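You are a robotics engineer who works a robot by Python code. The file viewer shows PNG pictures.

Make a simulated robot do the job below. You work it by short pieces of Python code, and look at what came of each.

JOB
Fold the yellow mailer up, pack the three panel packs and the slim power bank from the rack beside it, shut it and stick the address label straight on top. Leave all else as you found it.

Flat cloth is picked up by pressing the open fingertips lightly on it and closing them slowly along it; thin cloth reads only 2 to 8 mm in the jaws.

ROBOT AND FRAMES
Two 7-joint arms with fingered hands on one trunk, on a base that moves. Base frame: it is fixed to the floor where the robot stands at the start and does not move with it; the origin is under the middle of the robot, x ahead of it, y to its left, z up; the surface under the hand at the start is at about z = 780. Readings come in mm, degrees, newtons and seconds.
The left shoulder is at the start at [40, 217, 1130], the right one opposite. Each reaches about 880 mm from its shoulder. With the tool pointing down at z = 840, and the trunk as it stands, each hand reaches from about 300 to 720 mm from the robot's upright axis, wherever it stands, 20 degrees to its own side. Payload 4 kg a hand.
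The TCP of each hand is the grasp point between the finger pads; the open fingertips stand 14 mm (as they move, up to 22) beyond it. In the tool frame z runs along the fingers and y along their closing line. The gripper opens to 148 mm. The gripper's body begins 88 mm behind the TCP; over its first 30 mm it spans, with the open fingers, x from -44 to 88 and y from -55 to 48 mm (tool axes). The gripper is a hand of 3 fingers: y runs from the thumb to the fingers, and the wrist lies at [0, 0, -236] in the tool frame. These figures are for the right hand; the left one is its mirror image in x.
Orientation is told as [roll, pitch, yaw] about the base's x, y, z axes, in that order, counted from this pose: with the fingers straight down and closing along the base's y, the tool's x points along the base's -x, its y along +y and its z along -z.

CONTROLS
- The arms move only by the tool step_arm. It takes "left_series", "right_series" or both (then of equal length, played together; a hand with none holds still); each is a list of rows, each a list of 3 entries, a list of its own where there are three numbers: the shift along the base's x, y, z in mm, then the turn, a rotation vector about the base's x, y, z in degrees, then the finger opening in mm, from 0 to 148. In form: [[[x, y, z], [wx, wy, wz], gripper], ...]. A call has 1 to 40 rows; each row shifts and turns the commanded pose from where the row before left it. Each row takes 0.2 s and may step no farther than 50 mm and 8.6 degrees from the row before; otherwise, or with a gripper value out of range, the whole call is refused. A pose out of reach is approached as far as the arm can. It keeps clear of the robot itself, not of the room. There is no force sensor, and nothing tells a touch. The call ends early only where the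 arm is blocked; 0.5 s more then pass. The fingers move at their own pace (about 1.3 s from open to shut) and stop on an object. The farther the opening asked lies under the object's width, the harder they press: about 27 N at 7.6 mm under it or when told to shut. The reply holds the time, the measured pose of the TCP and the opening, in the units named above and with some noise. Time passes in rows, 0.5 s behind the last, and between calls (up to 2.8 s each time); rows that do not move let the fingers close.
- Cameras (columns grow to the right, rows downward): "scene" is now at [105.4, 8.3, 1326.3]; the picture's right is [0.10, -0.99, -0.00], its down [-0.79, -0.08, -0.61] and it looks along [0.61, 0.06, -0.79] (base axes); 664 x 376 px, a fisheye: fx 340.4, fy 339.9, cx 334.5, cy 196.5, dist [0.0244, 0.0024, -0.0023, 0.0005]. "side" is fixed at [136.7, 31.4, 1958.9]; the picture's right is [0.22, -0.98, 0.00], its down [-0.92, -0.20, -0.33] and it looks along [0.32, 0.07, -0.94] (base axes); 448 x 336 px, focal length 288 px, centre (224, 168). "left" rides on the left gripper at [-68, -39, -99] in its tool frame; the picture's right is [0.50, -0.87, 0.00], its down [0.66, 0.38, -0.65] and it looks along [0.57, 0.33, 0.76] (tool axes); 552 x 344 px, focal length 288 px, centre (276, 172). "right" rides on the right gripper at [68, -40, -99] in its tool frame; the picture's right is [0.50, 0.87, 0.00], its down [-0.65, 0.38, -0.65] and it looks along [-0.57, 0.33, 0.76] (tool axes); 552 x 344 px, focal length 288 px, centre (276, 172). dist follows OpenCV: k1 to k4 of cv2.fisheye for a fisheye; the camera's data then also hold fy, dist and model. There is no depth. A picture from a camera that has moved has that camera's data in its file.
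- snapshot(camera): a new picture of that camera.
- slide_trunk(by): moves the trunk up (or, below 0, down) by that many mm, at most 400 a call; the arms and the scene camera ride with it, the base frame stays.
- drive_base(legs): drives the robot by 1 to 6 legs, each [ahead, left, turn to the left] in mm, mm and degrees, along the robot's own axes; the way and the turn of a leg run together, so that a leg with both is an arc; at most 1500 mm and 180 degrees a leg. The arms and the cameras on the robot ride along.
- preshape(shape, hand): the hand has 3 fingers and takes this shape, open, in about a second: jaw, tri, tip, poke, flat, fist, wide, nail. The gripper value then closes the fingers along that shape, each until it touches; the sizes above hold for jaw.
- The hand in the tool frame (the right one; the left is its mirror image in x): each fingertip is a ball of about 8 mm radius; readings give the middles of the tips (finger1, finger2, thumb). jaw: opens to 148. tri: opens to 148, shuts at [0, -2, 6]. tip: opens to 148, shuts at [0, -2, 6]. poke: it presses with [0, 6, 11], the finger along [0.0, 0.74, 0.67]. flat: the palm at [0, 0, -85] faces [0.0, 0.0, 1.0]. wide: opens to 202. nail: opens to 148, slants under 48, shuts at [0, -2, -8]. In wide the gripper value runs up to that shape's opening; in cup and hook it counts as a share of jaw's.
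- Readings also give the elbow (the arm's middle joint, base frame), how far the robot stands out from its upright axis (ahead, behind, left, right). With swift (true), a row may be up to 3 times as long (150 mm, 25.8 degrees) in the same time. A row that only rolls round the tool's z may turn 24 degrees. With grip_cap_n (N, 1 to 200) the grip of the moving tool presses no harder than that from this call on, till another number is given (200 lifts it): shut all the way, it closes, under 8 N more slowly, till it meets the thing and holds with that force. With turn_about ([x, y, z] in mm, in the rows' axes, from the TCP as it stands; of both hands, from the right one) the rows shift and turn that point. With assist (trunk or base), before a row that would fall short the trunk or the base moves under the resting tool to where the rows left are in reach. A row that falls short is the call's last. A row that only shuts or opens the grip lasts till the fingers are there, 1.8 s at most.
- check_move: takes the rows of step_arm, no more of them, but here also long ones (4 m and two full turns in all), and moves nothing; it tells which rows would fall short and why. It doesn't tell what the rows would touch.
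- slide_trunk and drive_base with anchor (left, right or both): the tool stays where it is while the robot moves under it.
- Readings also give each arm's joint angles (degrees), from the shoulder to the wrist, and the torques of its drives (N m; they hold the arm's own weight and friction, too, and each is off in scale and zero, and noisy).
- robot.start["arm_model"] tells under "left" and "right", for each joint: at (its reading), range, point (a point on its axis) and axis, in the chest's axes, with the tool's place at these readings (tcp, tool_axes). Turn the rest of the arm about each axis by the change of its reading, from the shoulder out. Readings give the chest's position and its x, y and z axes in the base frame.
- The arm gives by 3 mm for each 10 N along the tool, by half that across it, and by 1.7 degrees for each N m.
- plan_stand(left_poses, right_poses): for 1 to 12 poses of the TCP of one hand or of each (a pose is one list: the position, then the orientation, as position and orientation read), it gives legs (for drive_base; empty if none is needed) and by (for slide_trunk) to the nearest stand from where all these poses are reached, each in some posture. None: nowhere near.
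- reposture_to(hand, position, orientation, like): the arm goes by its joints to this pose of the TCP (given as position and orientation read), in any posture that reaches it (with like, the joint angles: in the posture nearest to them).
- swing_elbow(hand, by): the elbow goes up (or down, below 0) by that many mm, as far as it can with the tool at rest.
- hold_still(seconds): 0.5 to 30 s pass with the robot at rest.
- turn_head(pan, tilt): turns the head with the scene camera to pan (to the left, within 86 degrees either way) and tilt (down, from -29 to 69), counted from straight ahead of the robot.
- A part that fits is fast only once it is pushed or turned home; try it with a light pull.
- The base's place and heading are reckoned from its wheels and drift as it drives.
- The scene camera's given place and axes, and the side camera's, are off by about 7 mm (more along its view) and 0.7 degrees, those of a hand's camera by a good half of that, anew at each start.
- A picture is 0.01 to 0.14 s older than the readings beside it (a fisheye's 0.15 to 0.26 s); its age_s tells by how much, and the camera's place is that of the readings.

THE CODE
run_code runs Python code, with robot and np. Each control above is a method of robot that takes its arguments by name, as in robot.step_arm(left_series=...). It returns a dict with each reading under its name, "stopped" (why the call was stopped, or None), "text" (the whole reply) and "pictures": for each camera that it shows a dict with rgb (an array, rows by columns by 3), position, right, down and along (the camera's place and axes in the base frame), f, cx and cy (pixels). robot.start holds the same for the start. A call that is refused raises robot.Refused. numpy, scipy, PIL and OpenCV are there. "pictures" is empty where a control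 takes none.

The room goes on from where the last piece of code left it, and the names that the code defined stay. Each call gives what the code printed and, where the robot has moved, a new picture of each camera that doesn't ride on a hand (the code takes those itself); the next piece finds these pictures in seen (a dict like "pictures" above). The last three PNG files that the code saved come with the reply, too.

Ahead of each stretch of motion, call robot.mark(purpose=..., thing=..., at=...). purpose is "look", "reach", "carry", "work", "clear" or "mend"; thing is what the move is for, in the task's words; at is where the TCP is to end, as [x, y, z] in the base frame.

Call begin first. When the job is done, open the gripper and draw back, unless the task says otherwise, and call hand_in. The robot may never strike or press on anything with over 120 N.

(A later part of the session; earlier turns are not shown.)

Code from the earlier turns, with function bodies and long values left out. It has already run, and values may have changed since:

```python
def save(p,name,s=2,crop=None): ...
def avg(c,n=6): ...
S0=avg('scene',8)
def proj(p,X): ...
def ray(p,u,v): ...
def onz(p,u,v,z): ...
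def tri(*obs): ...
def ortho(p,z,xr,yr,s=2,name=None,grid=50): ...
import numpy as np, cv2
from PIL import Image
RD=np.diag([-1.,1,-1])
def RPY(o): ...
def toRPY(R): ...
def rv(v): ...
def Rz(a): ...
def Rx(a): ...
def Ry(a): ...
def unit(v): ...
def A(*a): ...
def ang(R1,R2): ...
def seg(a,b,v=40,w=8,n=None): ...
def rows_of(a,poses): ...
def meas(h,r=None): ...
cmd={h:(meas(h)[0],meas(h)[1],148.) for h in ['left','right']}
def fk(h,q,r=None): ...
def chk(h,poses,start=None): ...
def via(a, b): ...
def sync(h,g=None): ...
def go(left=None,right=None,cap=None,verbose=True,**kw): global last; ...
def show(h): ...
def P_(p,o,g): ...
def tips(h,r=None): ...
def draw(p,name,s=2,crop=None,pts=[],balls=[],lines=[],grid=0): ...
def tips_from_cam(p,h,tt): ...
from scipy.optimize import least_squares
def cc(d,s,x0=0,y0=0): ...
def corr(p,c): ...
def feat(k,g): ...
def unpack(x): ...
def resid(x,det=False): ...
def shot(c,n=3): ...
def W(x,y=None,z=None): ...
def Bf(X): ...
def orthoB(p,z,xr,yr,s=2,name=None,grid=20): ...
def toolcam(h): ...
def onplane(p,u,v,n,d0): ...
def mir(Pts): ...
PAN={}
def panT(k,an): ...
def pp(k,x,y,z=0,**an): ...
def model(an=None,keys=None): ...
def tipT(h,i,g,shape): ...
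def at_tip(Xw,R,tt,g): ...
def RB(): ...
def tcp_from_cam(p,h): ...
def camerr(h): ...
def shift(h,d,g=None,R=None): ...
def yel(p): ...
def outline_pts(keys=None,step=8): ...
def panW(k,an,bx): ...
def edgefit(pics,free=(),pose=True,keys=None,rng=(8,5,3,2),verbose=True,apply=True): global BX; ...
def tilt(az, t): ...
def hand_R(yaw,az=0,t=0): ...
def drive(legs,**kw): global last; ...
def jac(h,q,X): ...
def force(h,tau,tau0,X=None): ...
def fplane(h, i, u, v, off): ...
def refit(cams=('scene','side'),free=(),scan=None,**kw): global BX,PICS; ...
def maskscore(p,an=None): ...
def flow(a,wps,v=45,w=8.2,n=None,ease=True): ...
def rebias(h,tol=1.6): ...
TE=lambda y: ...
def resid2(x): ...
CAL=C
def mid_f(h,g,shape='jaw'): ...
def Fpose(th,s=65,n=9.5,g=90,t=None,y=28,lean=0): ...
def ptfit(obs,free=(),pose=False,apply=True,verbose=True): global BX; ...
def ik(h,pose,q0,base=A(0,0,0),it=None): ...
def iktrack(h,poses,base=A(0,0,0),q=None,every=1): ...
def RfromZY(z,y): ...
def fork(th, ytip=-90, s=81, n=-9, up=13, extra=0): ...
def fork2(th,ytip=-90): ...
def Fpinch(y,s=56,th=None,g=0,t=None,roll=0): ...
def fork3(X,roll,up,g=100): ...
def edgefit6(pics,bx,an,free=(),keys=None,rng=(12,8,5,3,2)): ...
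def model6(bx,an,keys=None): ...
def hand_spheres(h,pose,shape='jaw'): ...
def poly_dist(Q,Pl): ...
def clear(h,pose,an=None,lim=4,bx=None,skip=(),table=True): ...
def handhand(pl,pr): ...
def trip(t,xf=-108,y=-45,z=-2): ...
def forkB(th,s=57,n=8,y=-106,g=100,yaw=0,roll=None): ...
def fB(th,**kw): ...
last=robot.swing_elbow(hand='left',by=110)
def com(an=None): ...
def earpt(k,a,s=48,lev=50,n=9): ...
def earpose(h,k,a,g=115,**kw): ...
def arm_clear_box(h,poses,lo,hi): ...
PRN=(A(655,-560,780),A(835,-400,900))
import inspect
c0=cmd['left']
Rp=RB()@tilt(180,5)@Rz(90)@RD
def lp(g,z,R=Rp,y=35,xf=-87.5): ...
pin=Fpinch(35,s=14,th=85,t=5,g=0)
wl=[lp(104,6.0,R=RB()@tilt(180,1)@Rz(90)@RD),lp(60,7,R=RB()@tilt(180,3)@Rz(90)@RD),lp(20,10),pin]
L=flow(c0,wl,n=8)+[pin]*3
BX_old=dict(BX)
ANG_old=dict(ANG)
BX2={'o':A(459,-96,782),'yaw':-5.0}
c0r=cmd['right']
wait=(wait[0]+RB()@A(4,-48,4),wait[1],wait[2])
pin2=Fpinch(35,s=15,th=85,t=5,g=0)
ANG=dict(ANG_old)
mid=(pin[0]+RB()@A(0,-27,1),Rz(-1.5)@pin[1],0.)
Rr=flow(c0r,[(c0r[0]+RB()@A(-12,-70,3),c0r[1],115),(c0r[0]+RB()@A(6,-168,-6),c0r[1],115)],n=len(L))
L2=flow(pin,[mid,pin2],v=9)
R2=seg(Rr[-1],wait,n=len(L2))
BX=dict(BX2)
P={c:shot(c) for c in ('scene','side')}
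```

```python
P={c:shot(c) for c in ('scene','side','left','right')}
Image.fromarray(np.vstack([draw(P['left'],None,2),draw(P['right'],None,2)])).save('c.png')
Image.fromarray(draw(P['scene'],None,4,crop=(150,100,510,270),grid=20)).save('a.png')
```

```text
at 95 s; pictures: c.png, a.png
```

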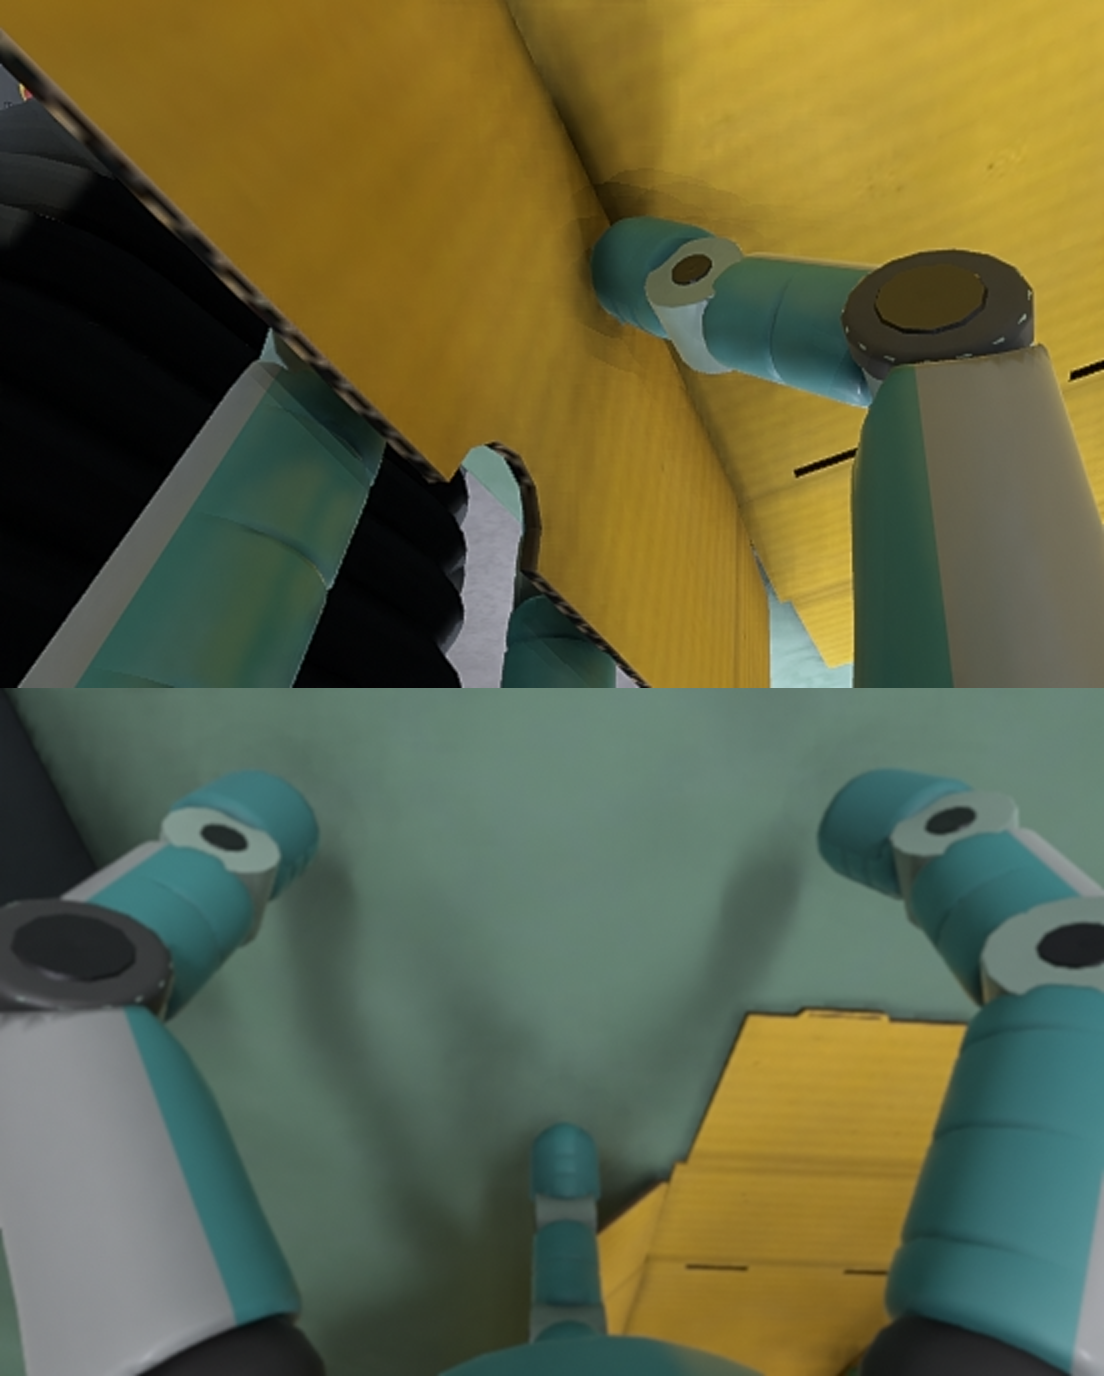

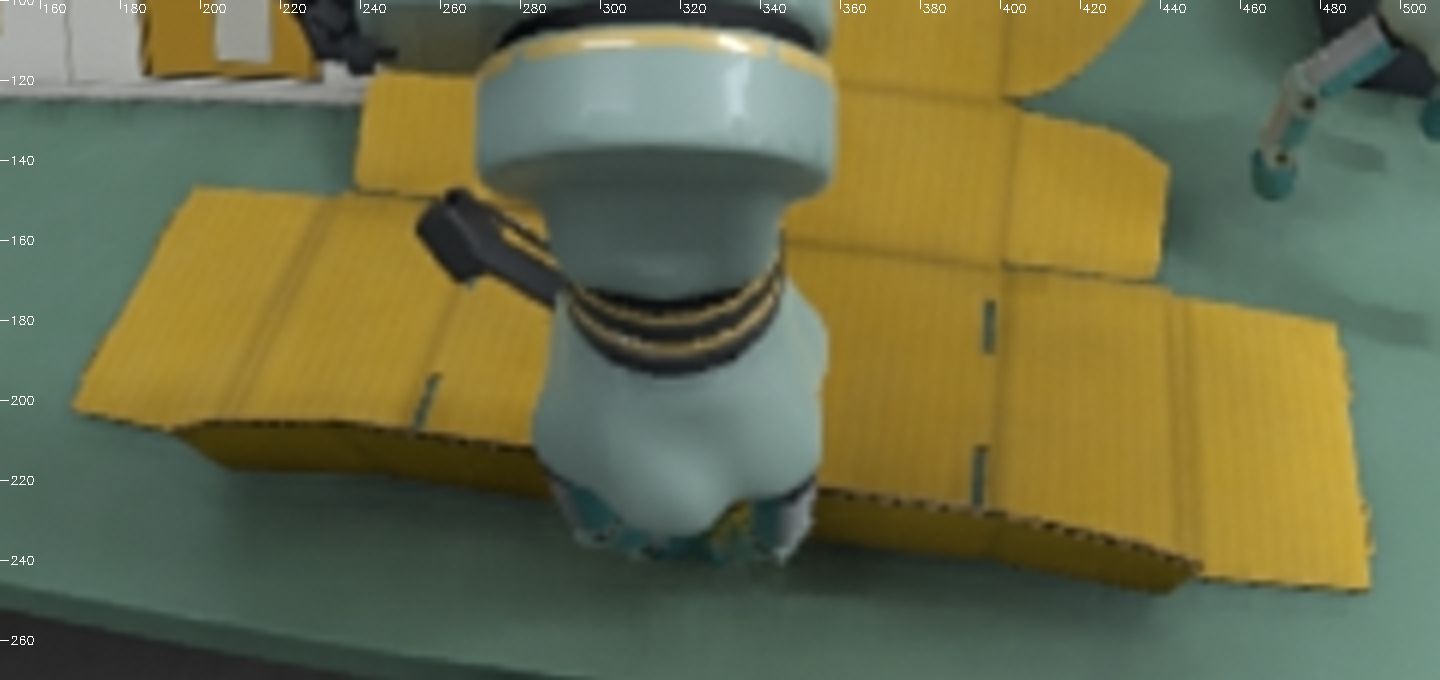

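```python
def ptfit6(obs,bx,an,free=()):
    bx=dict(bx); bx.setdefault('tv',A(0,0,0))
    def st(x):
        b2=dict(bx); a2=dict(an); b2['o']=bx['o']+x[:3]; b2['yaw']=bx['yaw']+x[3]; b2['tv']=bx['tv']+A(x[4],x[5],0); b2['tilt']=rv(b2['tv'])
        for i,k in enumerate(free): a2[k]=an[k]+x[6+i]
        return b2,a2
    def f(x):
        b2,a2=st(x); e=[]
        for p,k,q,uv in obs:
            R,t=panW(k,a2,b2); e+=list(proj(p,R@A(q[0],q[1],-0.5)+t)-uv)
        return np.r_[e,x*0.01]
    so=least_squares(f,np.zeros(6+len(free)),loss='soft_l1'); b2,a2=st(so.x)
    print('ptfit6',b2['o'].round(1),round(b2['yaw'],2),b2['tv'].round(1),{k:round(float(a2[k]),1) for k in free},np.round(so.fun[:-len(so.x)],1))
    return b2,a2
sc=lambda u,v:(150+u/4,100+v/4); sd=lambda u,v:(180+u/5,70+v/5)
S,D=P['scene'],P['side']
obs=[(S,'iL',(71.5,276),sc(195,188)),(S,'iL',(-71.5,276),sc(73,410)),(S,'iR',(71.5,-276),sc(1336,324)),(S,'iR',(-71.5,-276),sc(1370,590)),
(S,'base',(77,-121.3),sc(1003,270)),(D,'iR',(71.5,-276),sd(763,645)),(D,'iR',(-71.5,-276),sd(720,803)),(S,'lid',(152,-109.5),sc(1005,100)),(D,'lid',(152,-109.5),sd(610,487)),(D,'lid',(303,-109.5),sd(674,314)),(D,'lid',(303,109.5),sd(413,232)),(S,'lid',(303,-109.5),(812/2,103/2))]
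b6,a6=ptfit6(obs,BX2,{**ANG,'B':45},free=('B','lid'))
b6,a6=edgefit6([S,D,P['right']],b6,a6,free=('B','lid','F','T','dL','dR','oL','oR','eFR','eFL'),rng=(8,5,3,2))
Image.fromarray(draw(S,None,2,lines=model6(b6,a6))).save('a.png')
Image.fromarray(draw(D,None,5,crop=(180,70,380,260),lines=model6(b6,a6))).save('b.png')
Image.fromarray(draw(P['left'],None,2,lines=model6(b6,a6))).save('c.png')
for m,k in zip(model6(b6,a6),PAN):
    if k in('base','dL','eBL'): print(k,np.round(m))
print(np.round(tips('left')))
```

```text
ptfit6 [476.8 -56.4 784.8] -8.64 [-0.1  0.8  0. ] {'B': 45.4, 'lid': -10.2} [ 0.4  0.2 -0.6  0.2 -0.4 -0.5  0.   0.   1.  -0.4 -0.  -0.6 -0.2  0.2
 -1.1  0.3 -1.   0.6  0.4  0.5  0.4 -0.7  0.7  0.2]
fit6 [475.5 -56.8 784.1] -8.4 [0.4 0.4 0. ] {'B': 41.5, 'lid': -5.4, 'F': 83.6, 'T': -3.7, 'dL': 4.1, 'dR': -2.7, 'oL': 0.4, 'oR': 0.8, 'eFR': -5.8, 'eFL': -9.1} [221, 155, 35] med 0.34
base [[ 569.   52.  784.]
 [ 534. -188.  783.]
 [ 382. -166.  784.]
 [ 417.   74.  786.]
 [ 569.   52.  784.]]
eBL [[571.  48. 786.]
 [580. 117. 789.]
 [583. 119. 791.]
 [621. 113. 825.]
 [627.  85. 833.]
 [623.  40. 832.]
 [571.  48. 786.]]
dL [[626.  31. 835.]
 [628.  43. 837.]
 [643.  62. 847.]
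 [663.  78. 862.]
 [684.  89. 877.]
 [728.  83. 909.]
 [740.  14. 919.]
 [626.  31. 835.]]
[[390. -48. 795.]
 [387. -57. 795.]
 [401. -55. 800.]]
at 95 s; pictures: a.png, b.png, c.png
```

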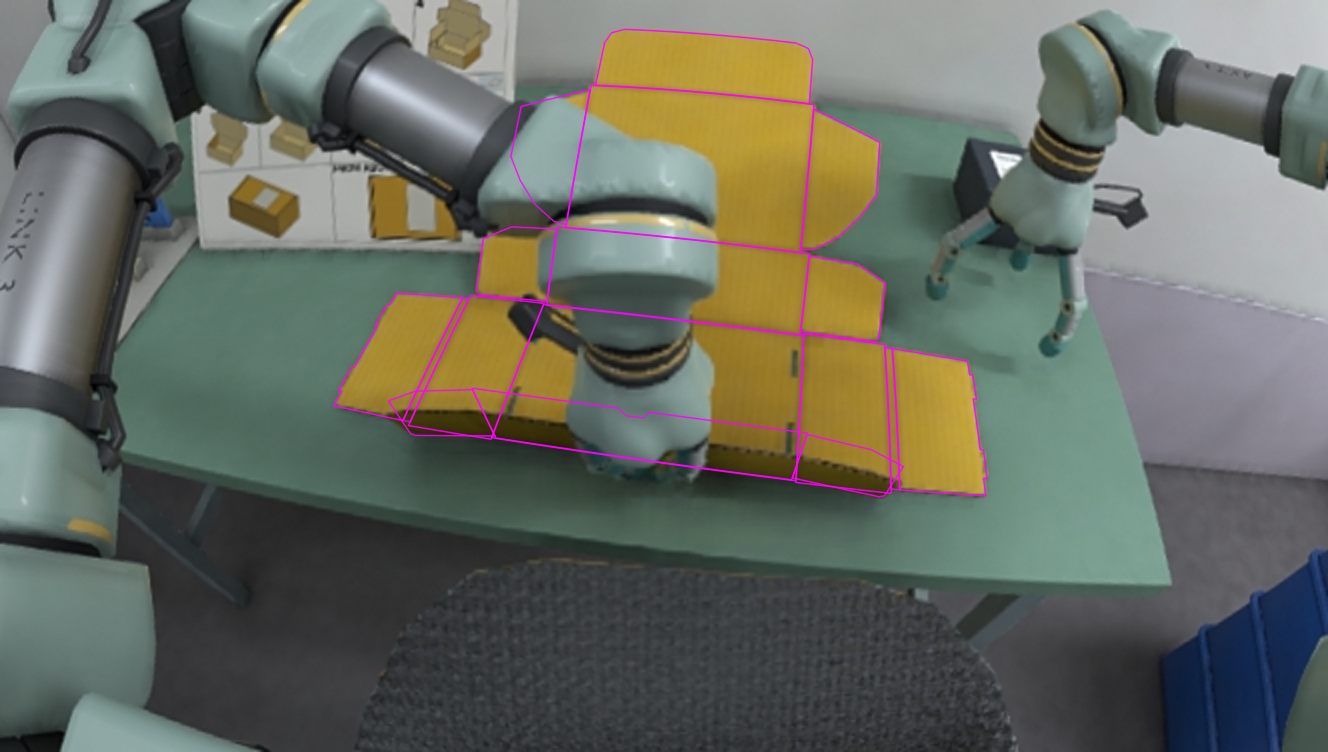

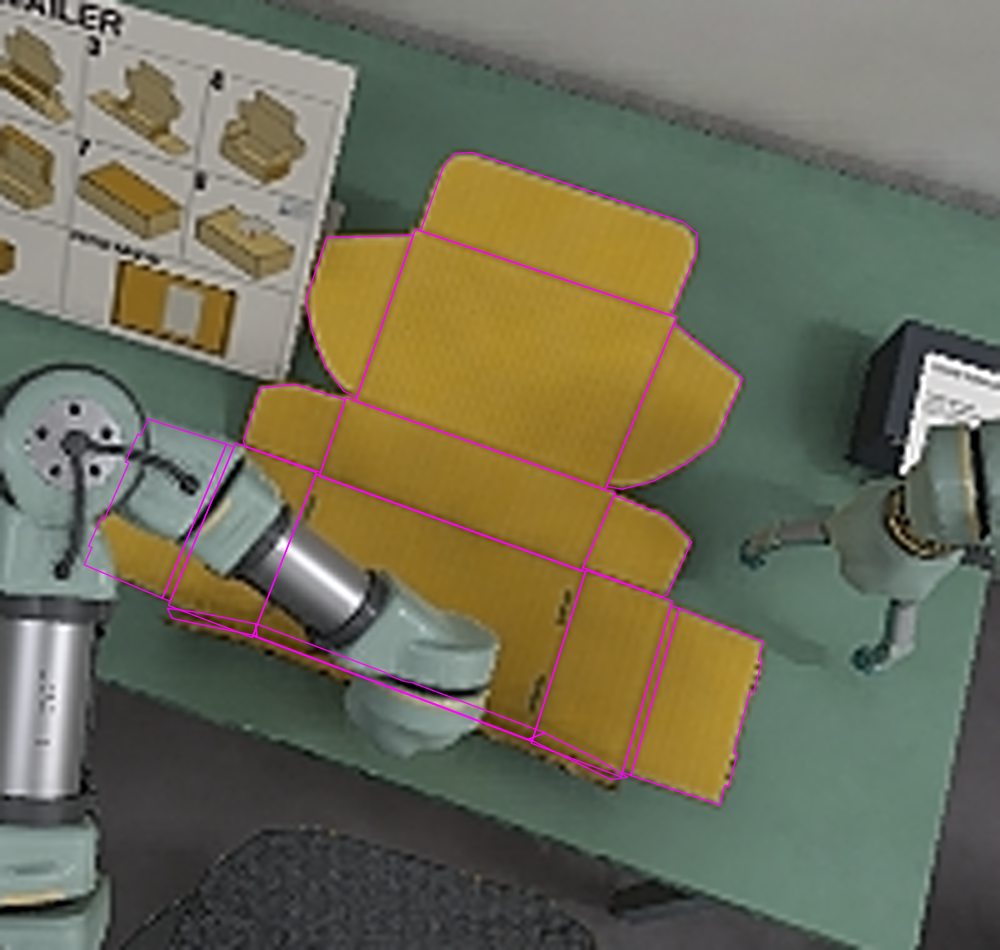

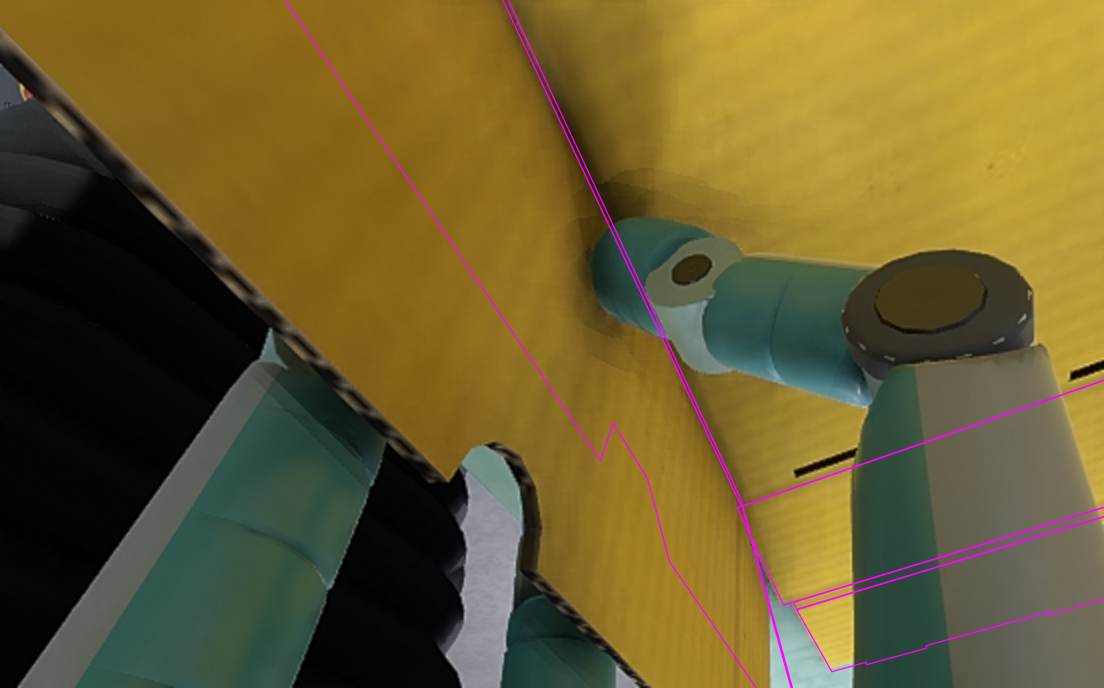

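```python
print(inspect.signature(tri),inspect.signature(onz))
ps=shot('side',10); pc=shot('scene',6)
a=draw(ps,None,10,crop=(220,75,290,165),grid=10); b=draw(pc,None,7,crop=(210,0,330,129),grid=10)[:900]
Image.fromarray(np.hstack([a,b])).save('a.png')
Image.fromarray(draw(S0,None,2,grid=20)).save('b.png')
print(last['text'])
```

```text
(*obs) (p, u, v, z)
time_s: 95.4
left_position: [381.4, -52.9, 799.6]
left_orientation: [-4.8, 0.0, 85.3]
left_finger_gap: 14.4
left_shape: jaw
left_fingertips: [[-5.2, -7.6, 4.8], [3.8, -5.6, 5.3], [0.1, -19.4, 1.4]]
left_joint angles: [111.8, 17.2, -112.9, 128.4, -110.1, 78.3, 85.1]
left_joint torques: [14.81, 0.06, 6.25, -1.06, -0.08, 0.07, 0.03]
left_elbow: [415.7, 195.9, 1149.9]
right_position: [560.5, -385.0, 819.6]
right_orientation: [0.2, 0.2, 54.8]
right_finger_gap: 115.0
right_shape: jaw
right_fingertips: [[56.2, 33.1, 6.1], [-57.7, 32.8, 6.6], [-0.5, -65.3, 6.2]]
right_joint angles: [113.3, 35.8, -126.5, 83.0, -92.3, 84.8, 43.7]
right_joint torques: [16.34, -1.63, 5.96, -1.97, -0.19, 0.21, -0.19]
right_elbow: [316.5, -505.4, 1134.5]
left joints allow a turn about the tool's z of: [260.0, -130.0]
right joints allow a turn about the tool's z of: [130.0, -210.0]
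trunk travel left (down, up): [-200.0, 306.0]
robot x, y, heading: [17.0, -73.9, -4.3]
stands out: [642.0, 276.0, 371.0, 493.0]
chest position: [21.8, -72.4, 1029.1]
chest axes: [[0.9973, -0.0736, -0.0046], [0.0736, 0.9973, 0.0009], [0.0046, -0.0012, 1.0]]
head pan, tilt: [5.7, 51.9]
at 95 s; pictures: a.png, b.png
```

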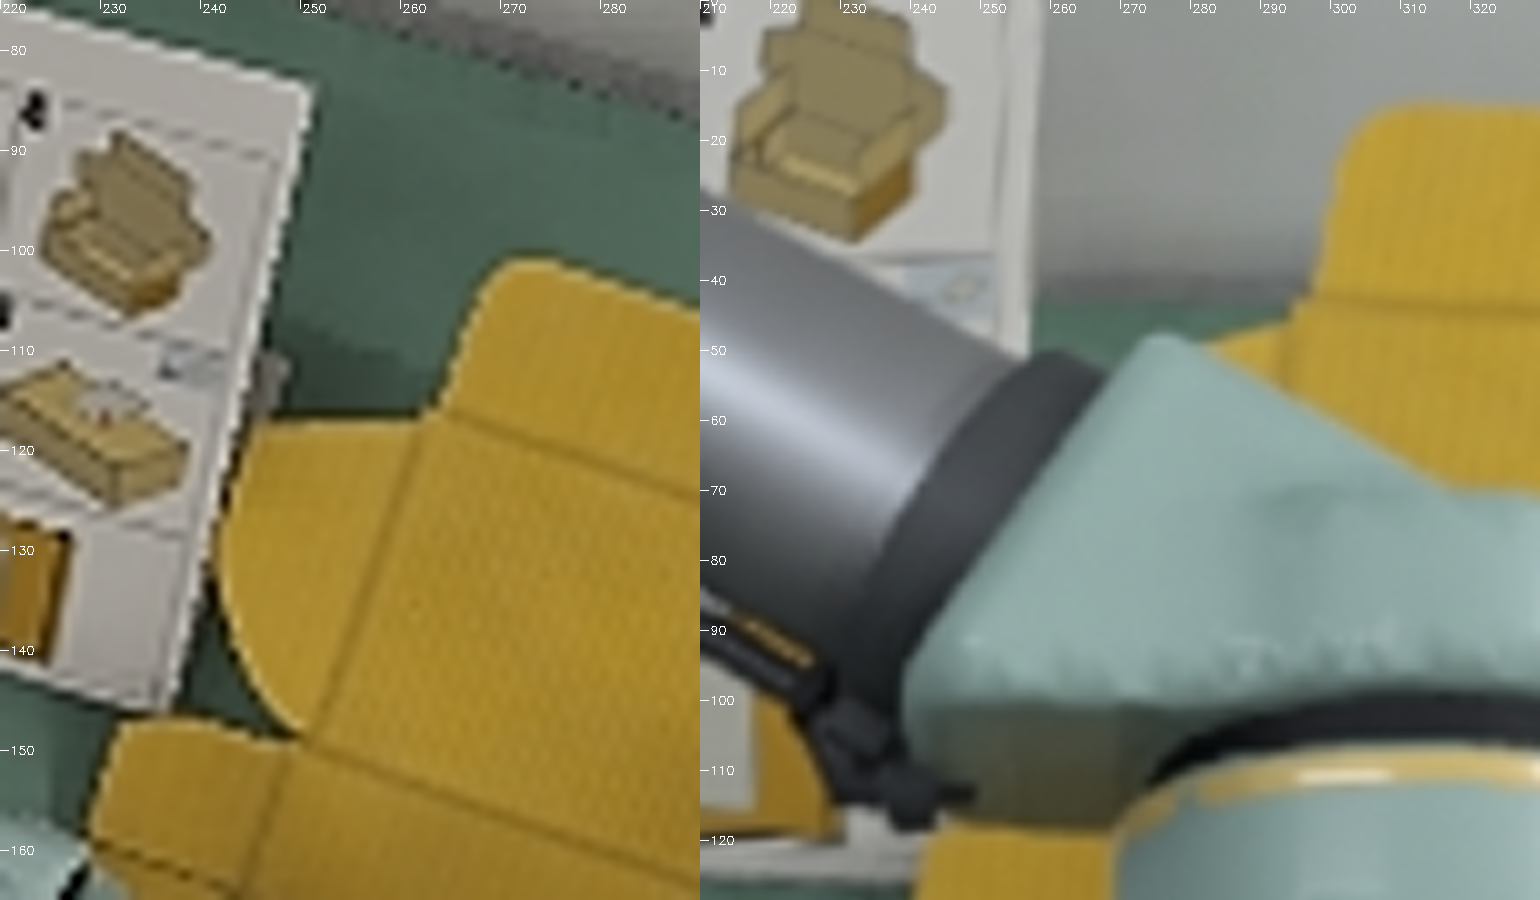

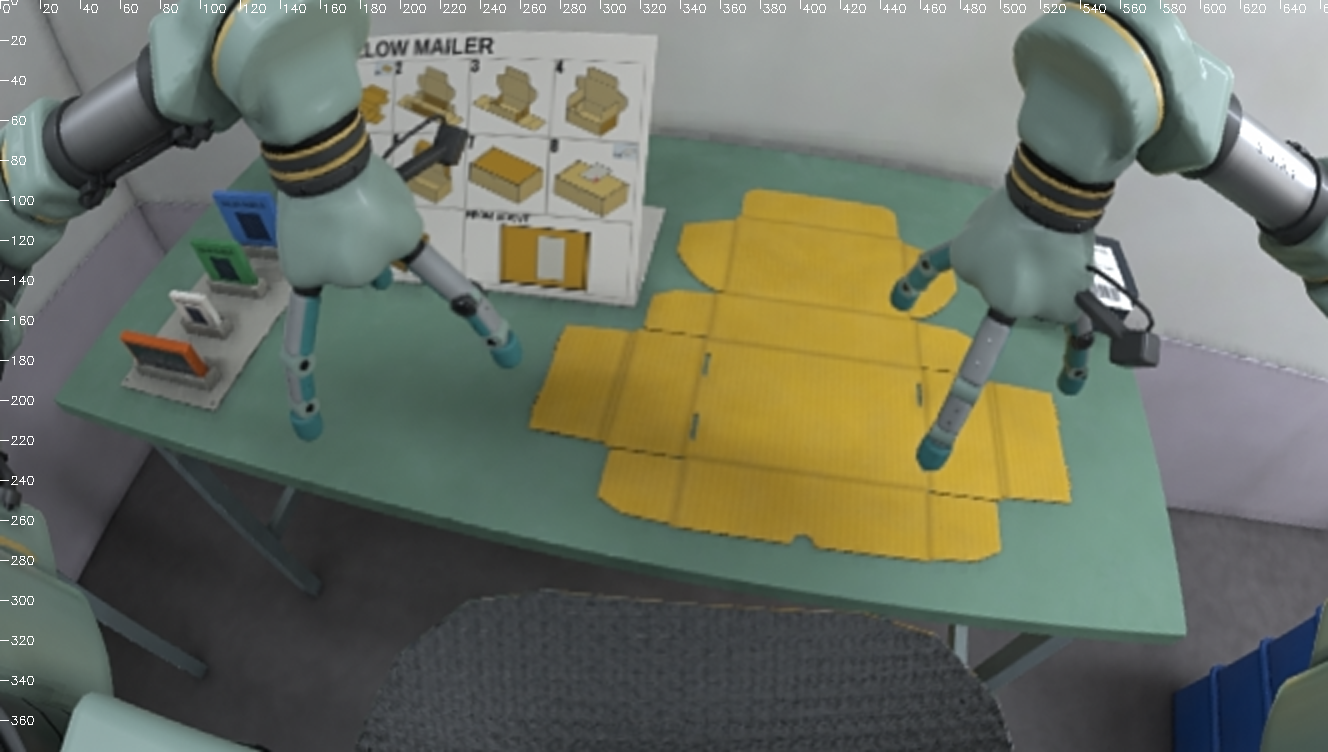

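```python
print('raw' in S0)
S0c=S0 if 'raw' in S0 else corr(S0,CAL['scene'])
top=tri((S0c,328.3,18.0),(ps,251.4,84.0)); bot=tri((S0c,317.8,152.0),(ps,236.9,146.0))
print(top,bot,onz(ps,236.9,146,782),onz(S0c,317.8,152,782))
print(onz(ps,248.8,111,784),onz(S0c,332,104,784))
```

```text
False
(array([ 795.40779389,   81.60794382, 1044.59454685]), [array([-0.1,  0. ]), array([0.1, 0. ])]) (array([651.7977511 ,  95.97397173, 781.61001042]), [array([-0.5,  0. ]), array([0.3, 0. ])]) [651.39628971  97.10458704 782.        ] [651.65387886  94.76131151 782.        ]
[835.57498057  79.83034099 784.        ] [834.6539176   79.33644789 784.        ]
at 95 s; pictures: none, as the robot has not moved
```

```python
BX={'o':A(b6['o'][0],b6['o'][1],782),'yaw':b6['yaw']}; ANG.update(a6); ANG.update(F=68,dL=0,dR=0,oL=0,oR=0)
c0=cmd['left']
tg=(c0[0]+RB()@A(-26,0,-1),Rz(-3.4)@c0[1],0.)
L=seg(c0,tg,v=9)
print(chk('left',L))
robot.mark(purpose='mend',thing='yellow mailer',at=list(map(float,tg[0])))
go(L)
BX['o']=BX['o']+RB()@A(-26,0,0)
P={c:shot(c) for c in ('scene','side','left','right')}
Image.fromarray(draw(P['scene'],None,2,lines=model())).save('a.png')
Image.fromarray(draw(P['side'],None,5,crop=(180,70,380,260),lines=model())).save('b.png')
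```

```text
every row is in reach
left fingertips at the last pose, as now bent (base frame): [[363.0, -46.0, 796.0], [361.0, -55.0, 796.0], [374.0, -53.0, 801.0]]
left t 96.5 pos [355.5 -49.5 799.8] err [ 0.7  0.7 -0.9] rpy [-5.0, 0.2, 82.2] dang 0.6 gap 14.3 tips [[-5.4, -6.4, 5.6], [3.8, -5.6, 5.3], [0.1, -19.4, 1.4]] q [111.9, 16.7, -112.0, 133.8, -112.2, 78.5, 88.3]
at 96 s; pictures: scene, side, a.png, b.png
```

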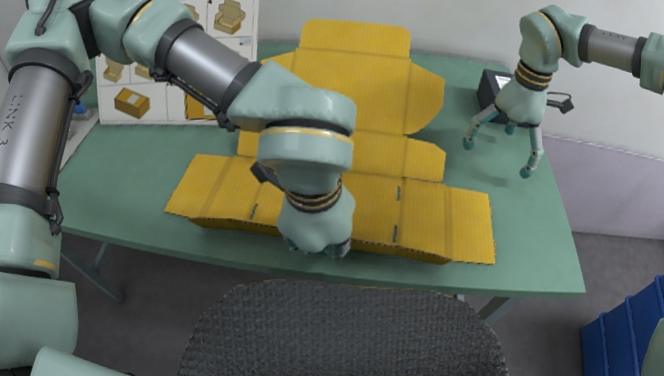

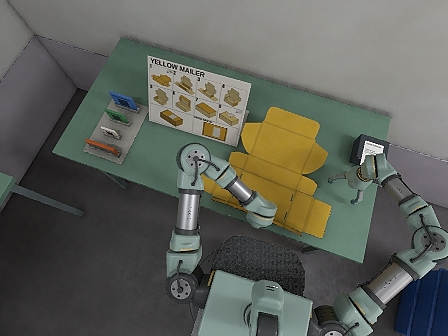

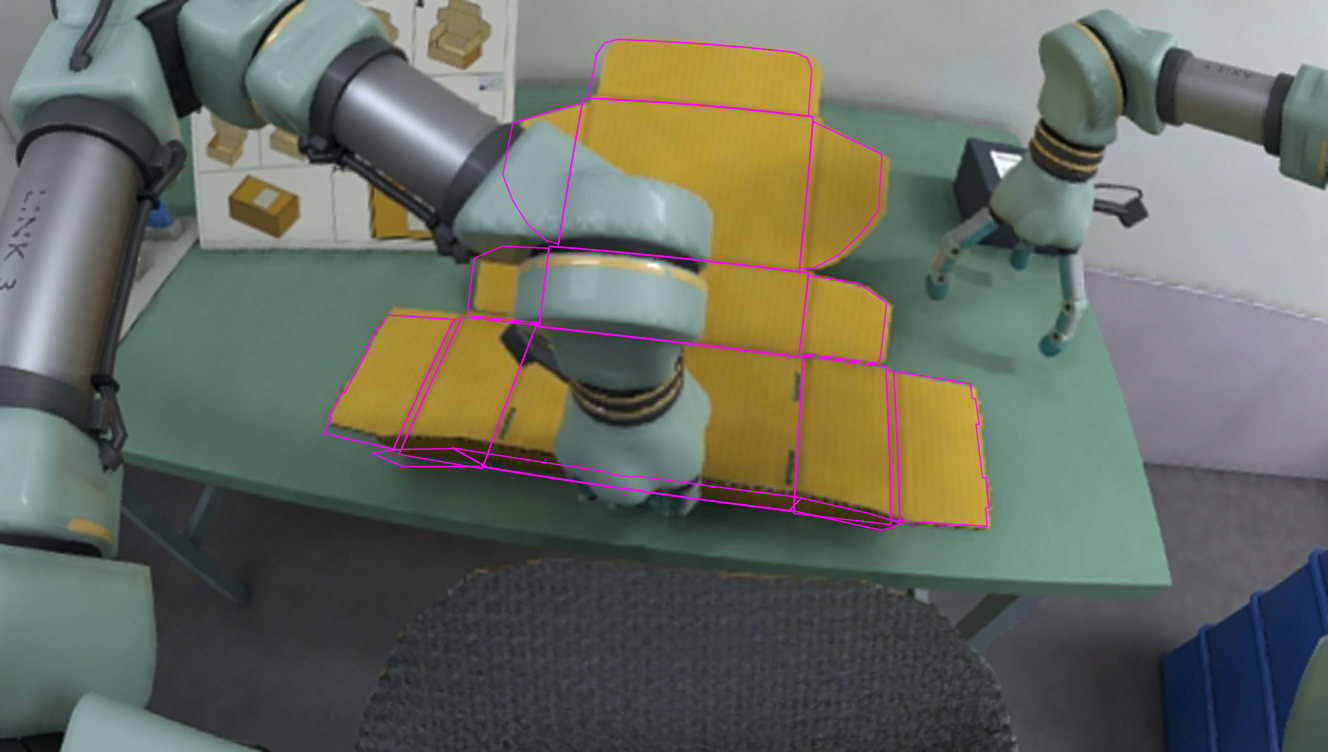

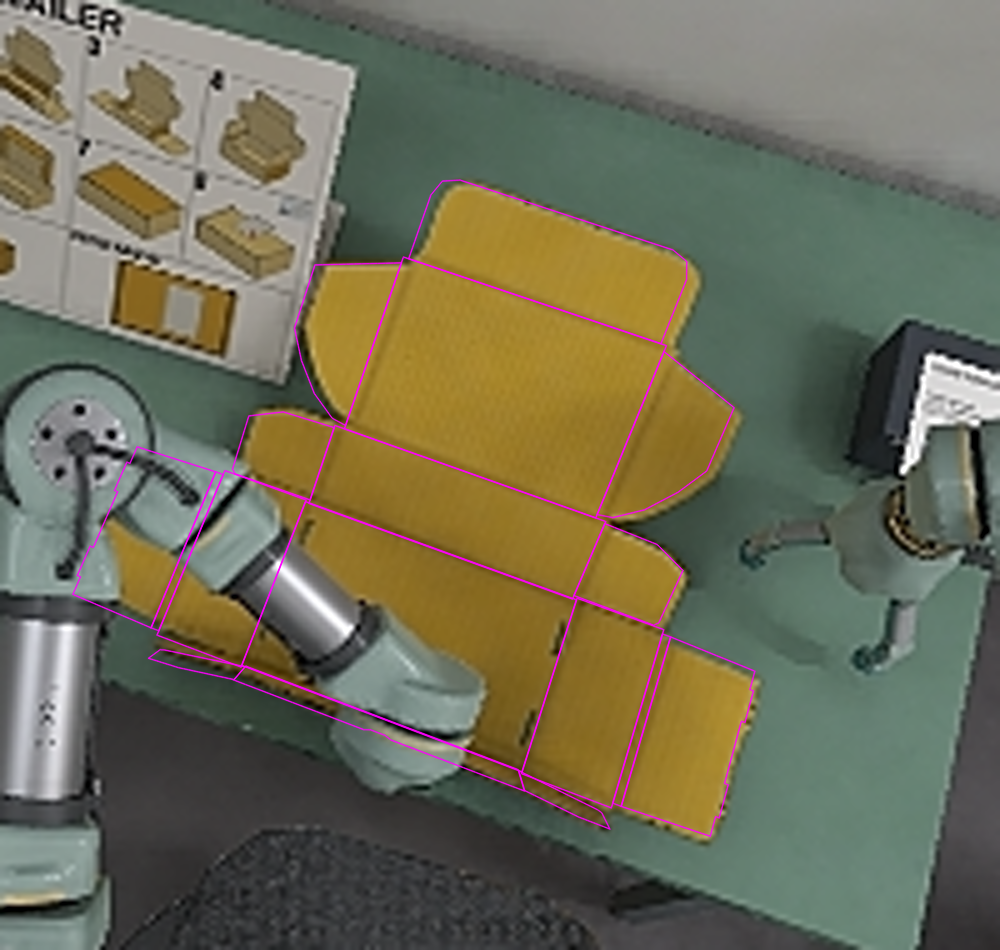

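```python
b6,a6=edgefit6([P['scene'],P['side'],P['right']],{**BX,'yaw':-9.0},{**ANG,'F':72},free=('B','lid','T','dL','dR','oL','oR'),keys=[k for k in PAN if k not in('F','eFL','eFR')],rng=(8,5,3,2))
for m,k in zip(model6(b6,a6),PAN):
    if k in('base','iL','iR'): print(k,np.round(m[[0,1,2,3,-3,-2]]).tolist())
edge=[[A(TE(y),y,780) for y in(-480,-300,-100,100,300,600)]]
Image.fromarray(draw(P['scene'],None,2,lines=model6(b6,a6)+edge)).save('a.png')
Image.fromarray(draw(P['side'],None,3,lines=edge)).save('b.png')
Image.fromarray(draw(P['left'],None,2,lines=model6(b6,a6))).save('c.png')
print([j['range'] for j in robot.start['arm_model']['right']['joints']] if 'joints' in robot.start['arm_model']['right'] else robot.start['arm_model']['right'])
```

```text
fit6 [450.8 -55.3 783.9] -9.81 [-0.   0.6  0. ] {'B': 47.8, 'lid': -13.9, 'T': -0.2, 'dL': 1.6, 'dR': -3.4, 'oL': 0.8, 'oR': 0.7} [181, 144, 17] med 0.33
base [[547.0, 51.0, 783.0], [506.0, -188.0, 783.0], [354.0, -162.0, 785.0], [396.0, 77.0, 785.0], [354.0, -162.0, 785.0], [396.0, 77.0, 785.0]]
iL [[559.0, 132.0, 784.0], [568.0, 204.0, 785.0], [552.0, 207.0, 785.0], [553.0, 210.0, 786.0], [427.0, 229.0, 787.0], [412.0, 158.0, 786.0]]
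iR [[490.0, -269.0, 784.0], [474.0, -339.0, 785.0], [458.0, -337.0, 785.0], [458.0, -340.0, 785.0], [333.0, -315.0, 787.0], [343.0, -243.0, 786.0]]
{'at': [92.22, 42.66, -75.36, 120.35, -126.96, 129.28, 122.42], 'range': [[-66.0, 170.0], [-23.0, 147.0], [-147.0, 147.0], [2.0, 144.0], [-164.0, 164.0], [-164.0, 164.0], [-172.0, 172.0]], 'point': [[35.2, -146.6, 0.9], [35.2, -216.8, 0.9], [115.7, -291.0, 4.4], [322.9, -442.9, 20.9], [368.2, -364.7, 46.1], [403.1, -184.0, 88.8], [403.5, -184.0, 33.9]], 'axis': [[0.0, -1.0, -0.0002], [0.0429, 0.0002, -0.9991], [0.7347, -0.6776, 0.0314], [-0.2127, -0.1861, 0.9592], [0.1846, 0.9564, 0.2265], [-0.4609, 0.7311, -0.5031], [0.0072, 0.0006, -1.0]], 'slides': [False, False, False, False, False, False, False], 'tcp': [404.8, -183.9, -146.8], 'tool_axes': [[-1.0, -0.0004, -0.0072], [-0.0004, 1.0, 0.0005], [0.0072, 0.0006, -1.0]]}
at 96 s; pictures: a.png, b.png, c.png
```

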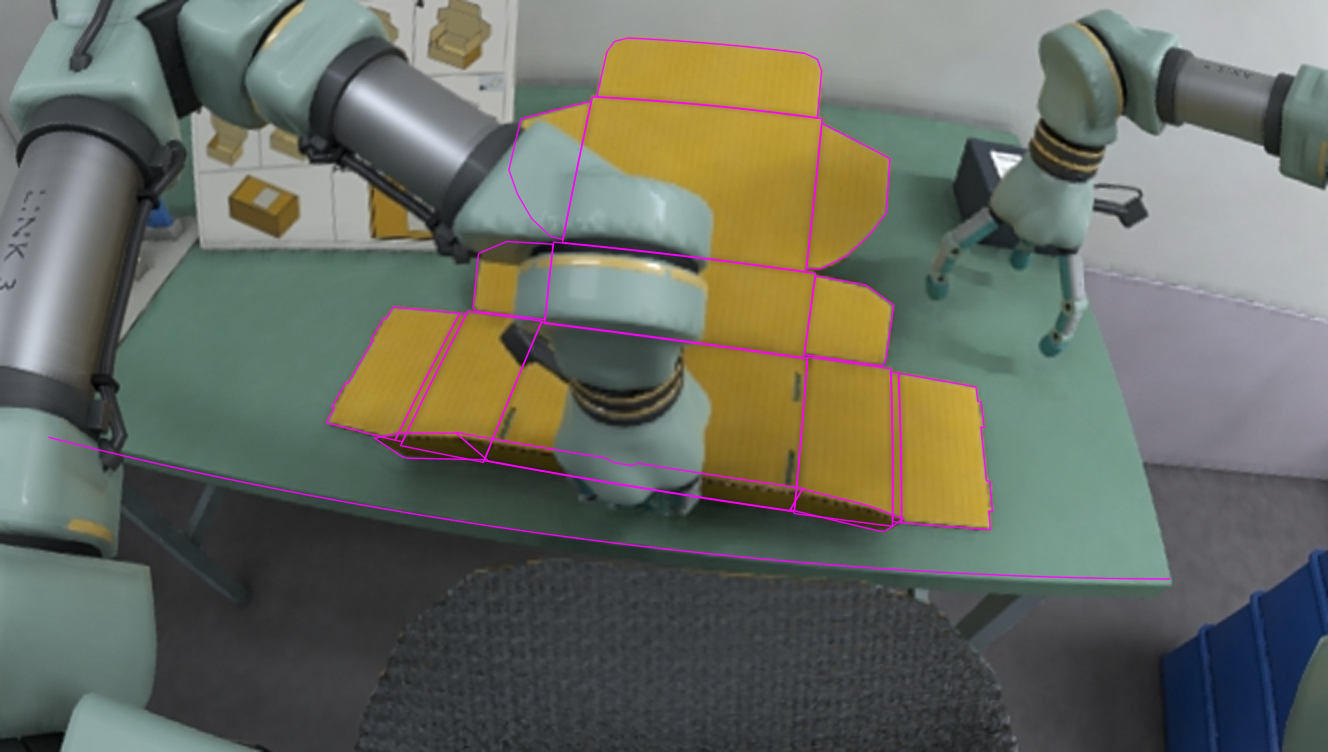

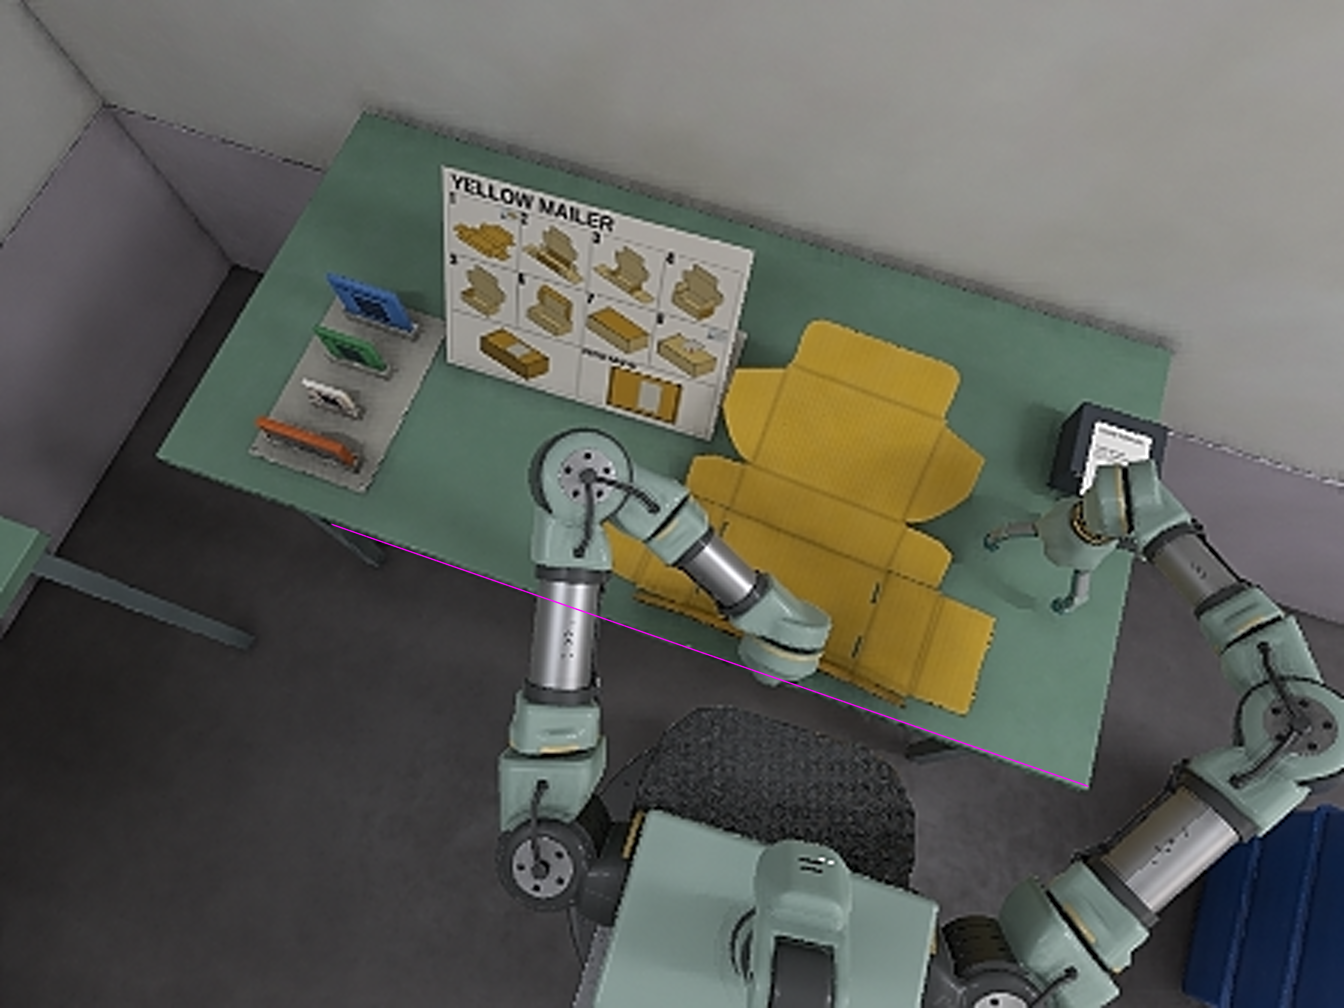

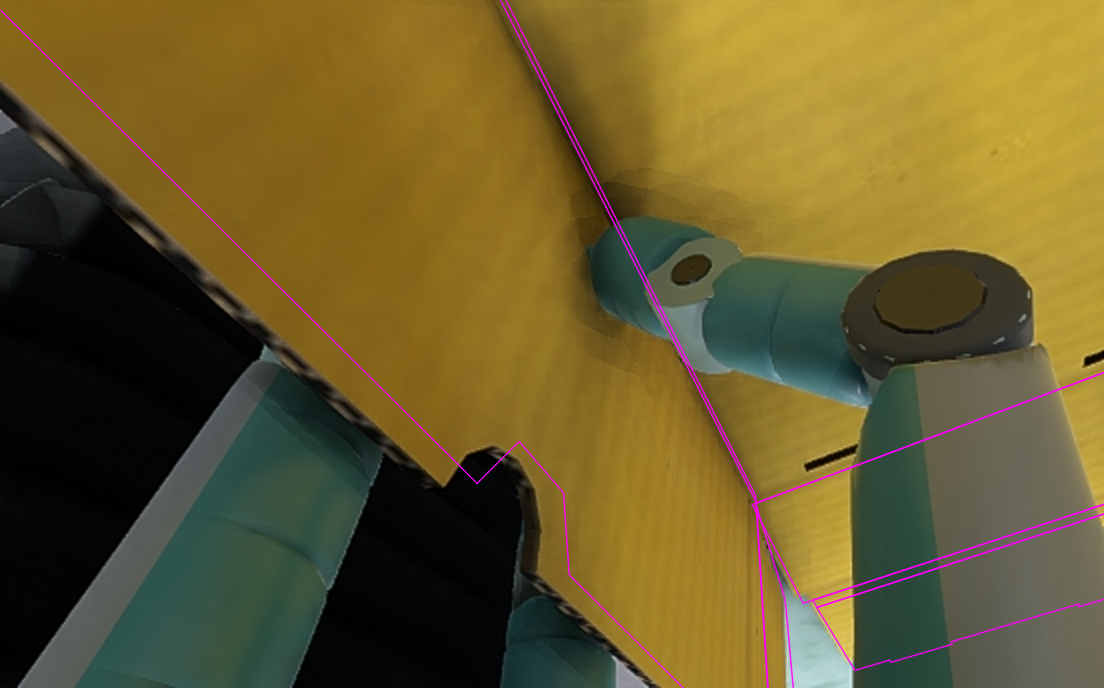

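```python
BX={'o':A(b6['o'][0],b6['o'][1],782),'yaw':b6['yaw']}; ANG.update(B=44,lid=-9,T=-2,F=70)
Pprev=P
d=Rz(-4.3)@A(-74,-5,0)
robot.mark(purpose='carry',thing='yellow mailer',at=list(map(float,cmd['left'][0]+d)))
drive([[-74,-5,0]])
BX={'o':BX['o']+d+A(0,4,0),'yaw':-7.3}
P={c:shot(c) for c in ('scene','side','left','right')}
b6,a6=edgefit6([P['scene'],P['side'],P['right']],BX,ANG,free=('B','lid','T','dL','dR','oL','oR'),keys=[k for k in PAN if k not in('F','eFL','eFR')],rng=(10,8,5,3,2))
Image.fromarray(draw(P['scene'],None,2,lines=model6(b6,a6)+edge)).save('a.png')
Image.fromarray(draw(P['side'],None,5,crop=(180,80,380,270),lines=model6(b6,a6)+edge)).save('b.png')
Image.fromarray(np.vstack([draw(P[c],None,2,lines=model6(b6,a6)+edge) for c in('left','right')])).save('c.png')
```

```text
base [17.0, -73.9, -4.3] -> [-56.1, -71.6, -4.2] None
left t 98.2 pos [282.7 -50.4 799.4] err [ 1.  -3.1 -1.3] rpy [-4.8, 0.1, 82.1] dang 0.5 gap 14.0 tips [[-5.4, -6.4, 5.6], [3.8, -5.6, 5.3], [0.1, -19.4, 1.4]] q [111.8, 16.7, -112.0, 133.7, -112.2, 78.4, 88.2]
right t 98.2 pos [ 486.6 -384.   818.9] err [ 0.1 -3.1 -1.3] rpy [0.1, 0.2, 54.8] dang 0.4 gap 114.9 tips [[56.2, 33.1, 6.1], [-57.7, 32.8, 6.6], [-0.5, -65.3, 6.2]] q [113.2, 35.8, -126.5, 83.0, -92.3, 84.7, 43.8]
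fit6 [376.1 -54.8 783.5] -8.89 [0.1 0.7 0. ] {'B': 45.8, 'lid': -10.5, 'T': -1.5, 'dL': 0.8, 'dR': -3.4, 'oL': 0.8, 'oR': 0.4} [180, 146, 18] med 0.37
at 98 s; pictures: scene, side, a.png, b.png, c.png
```

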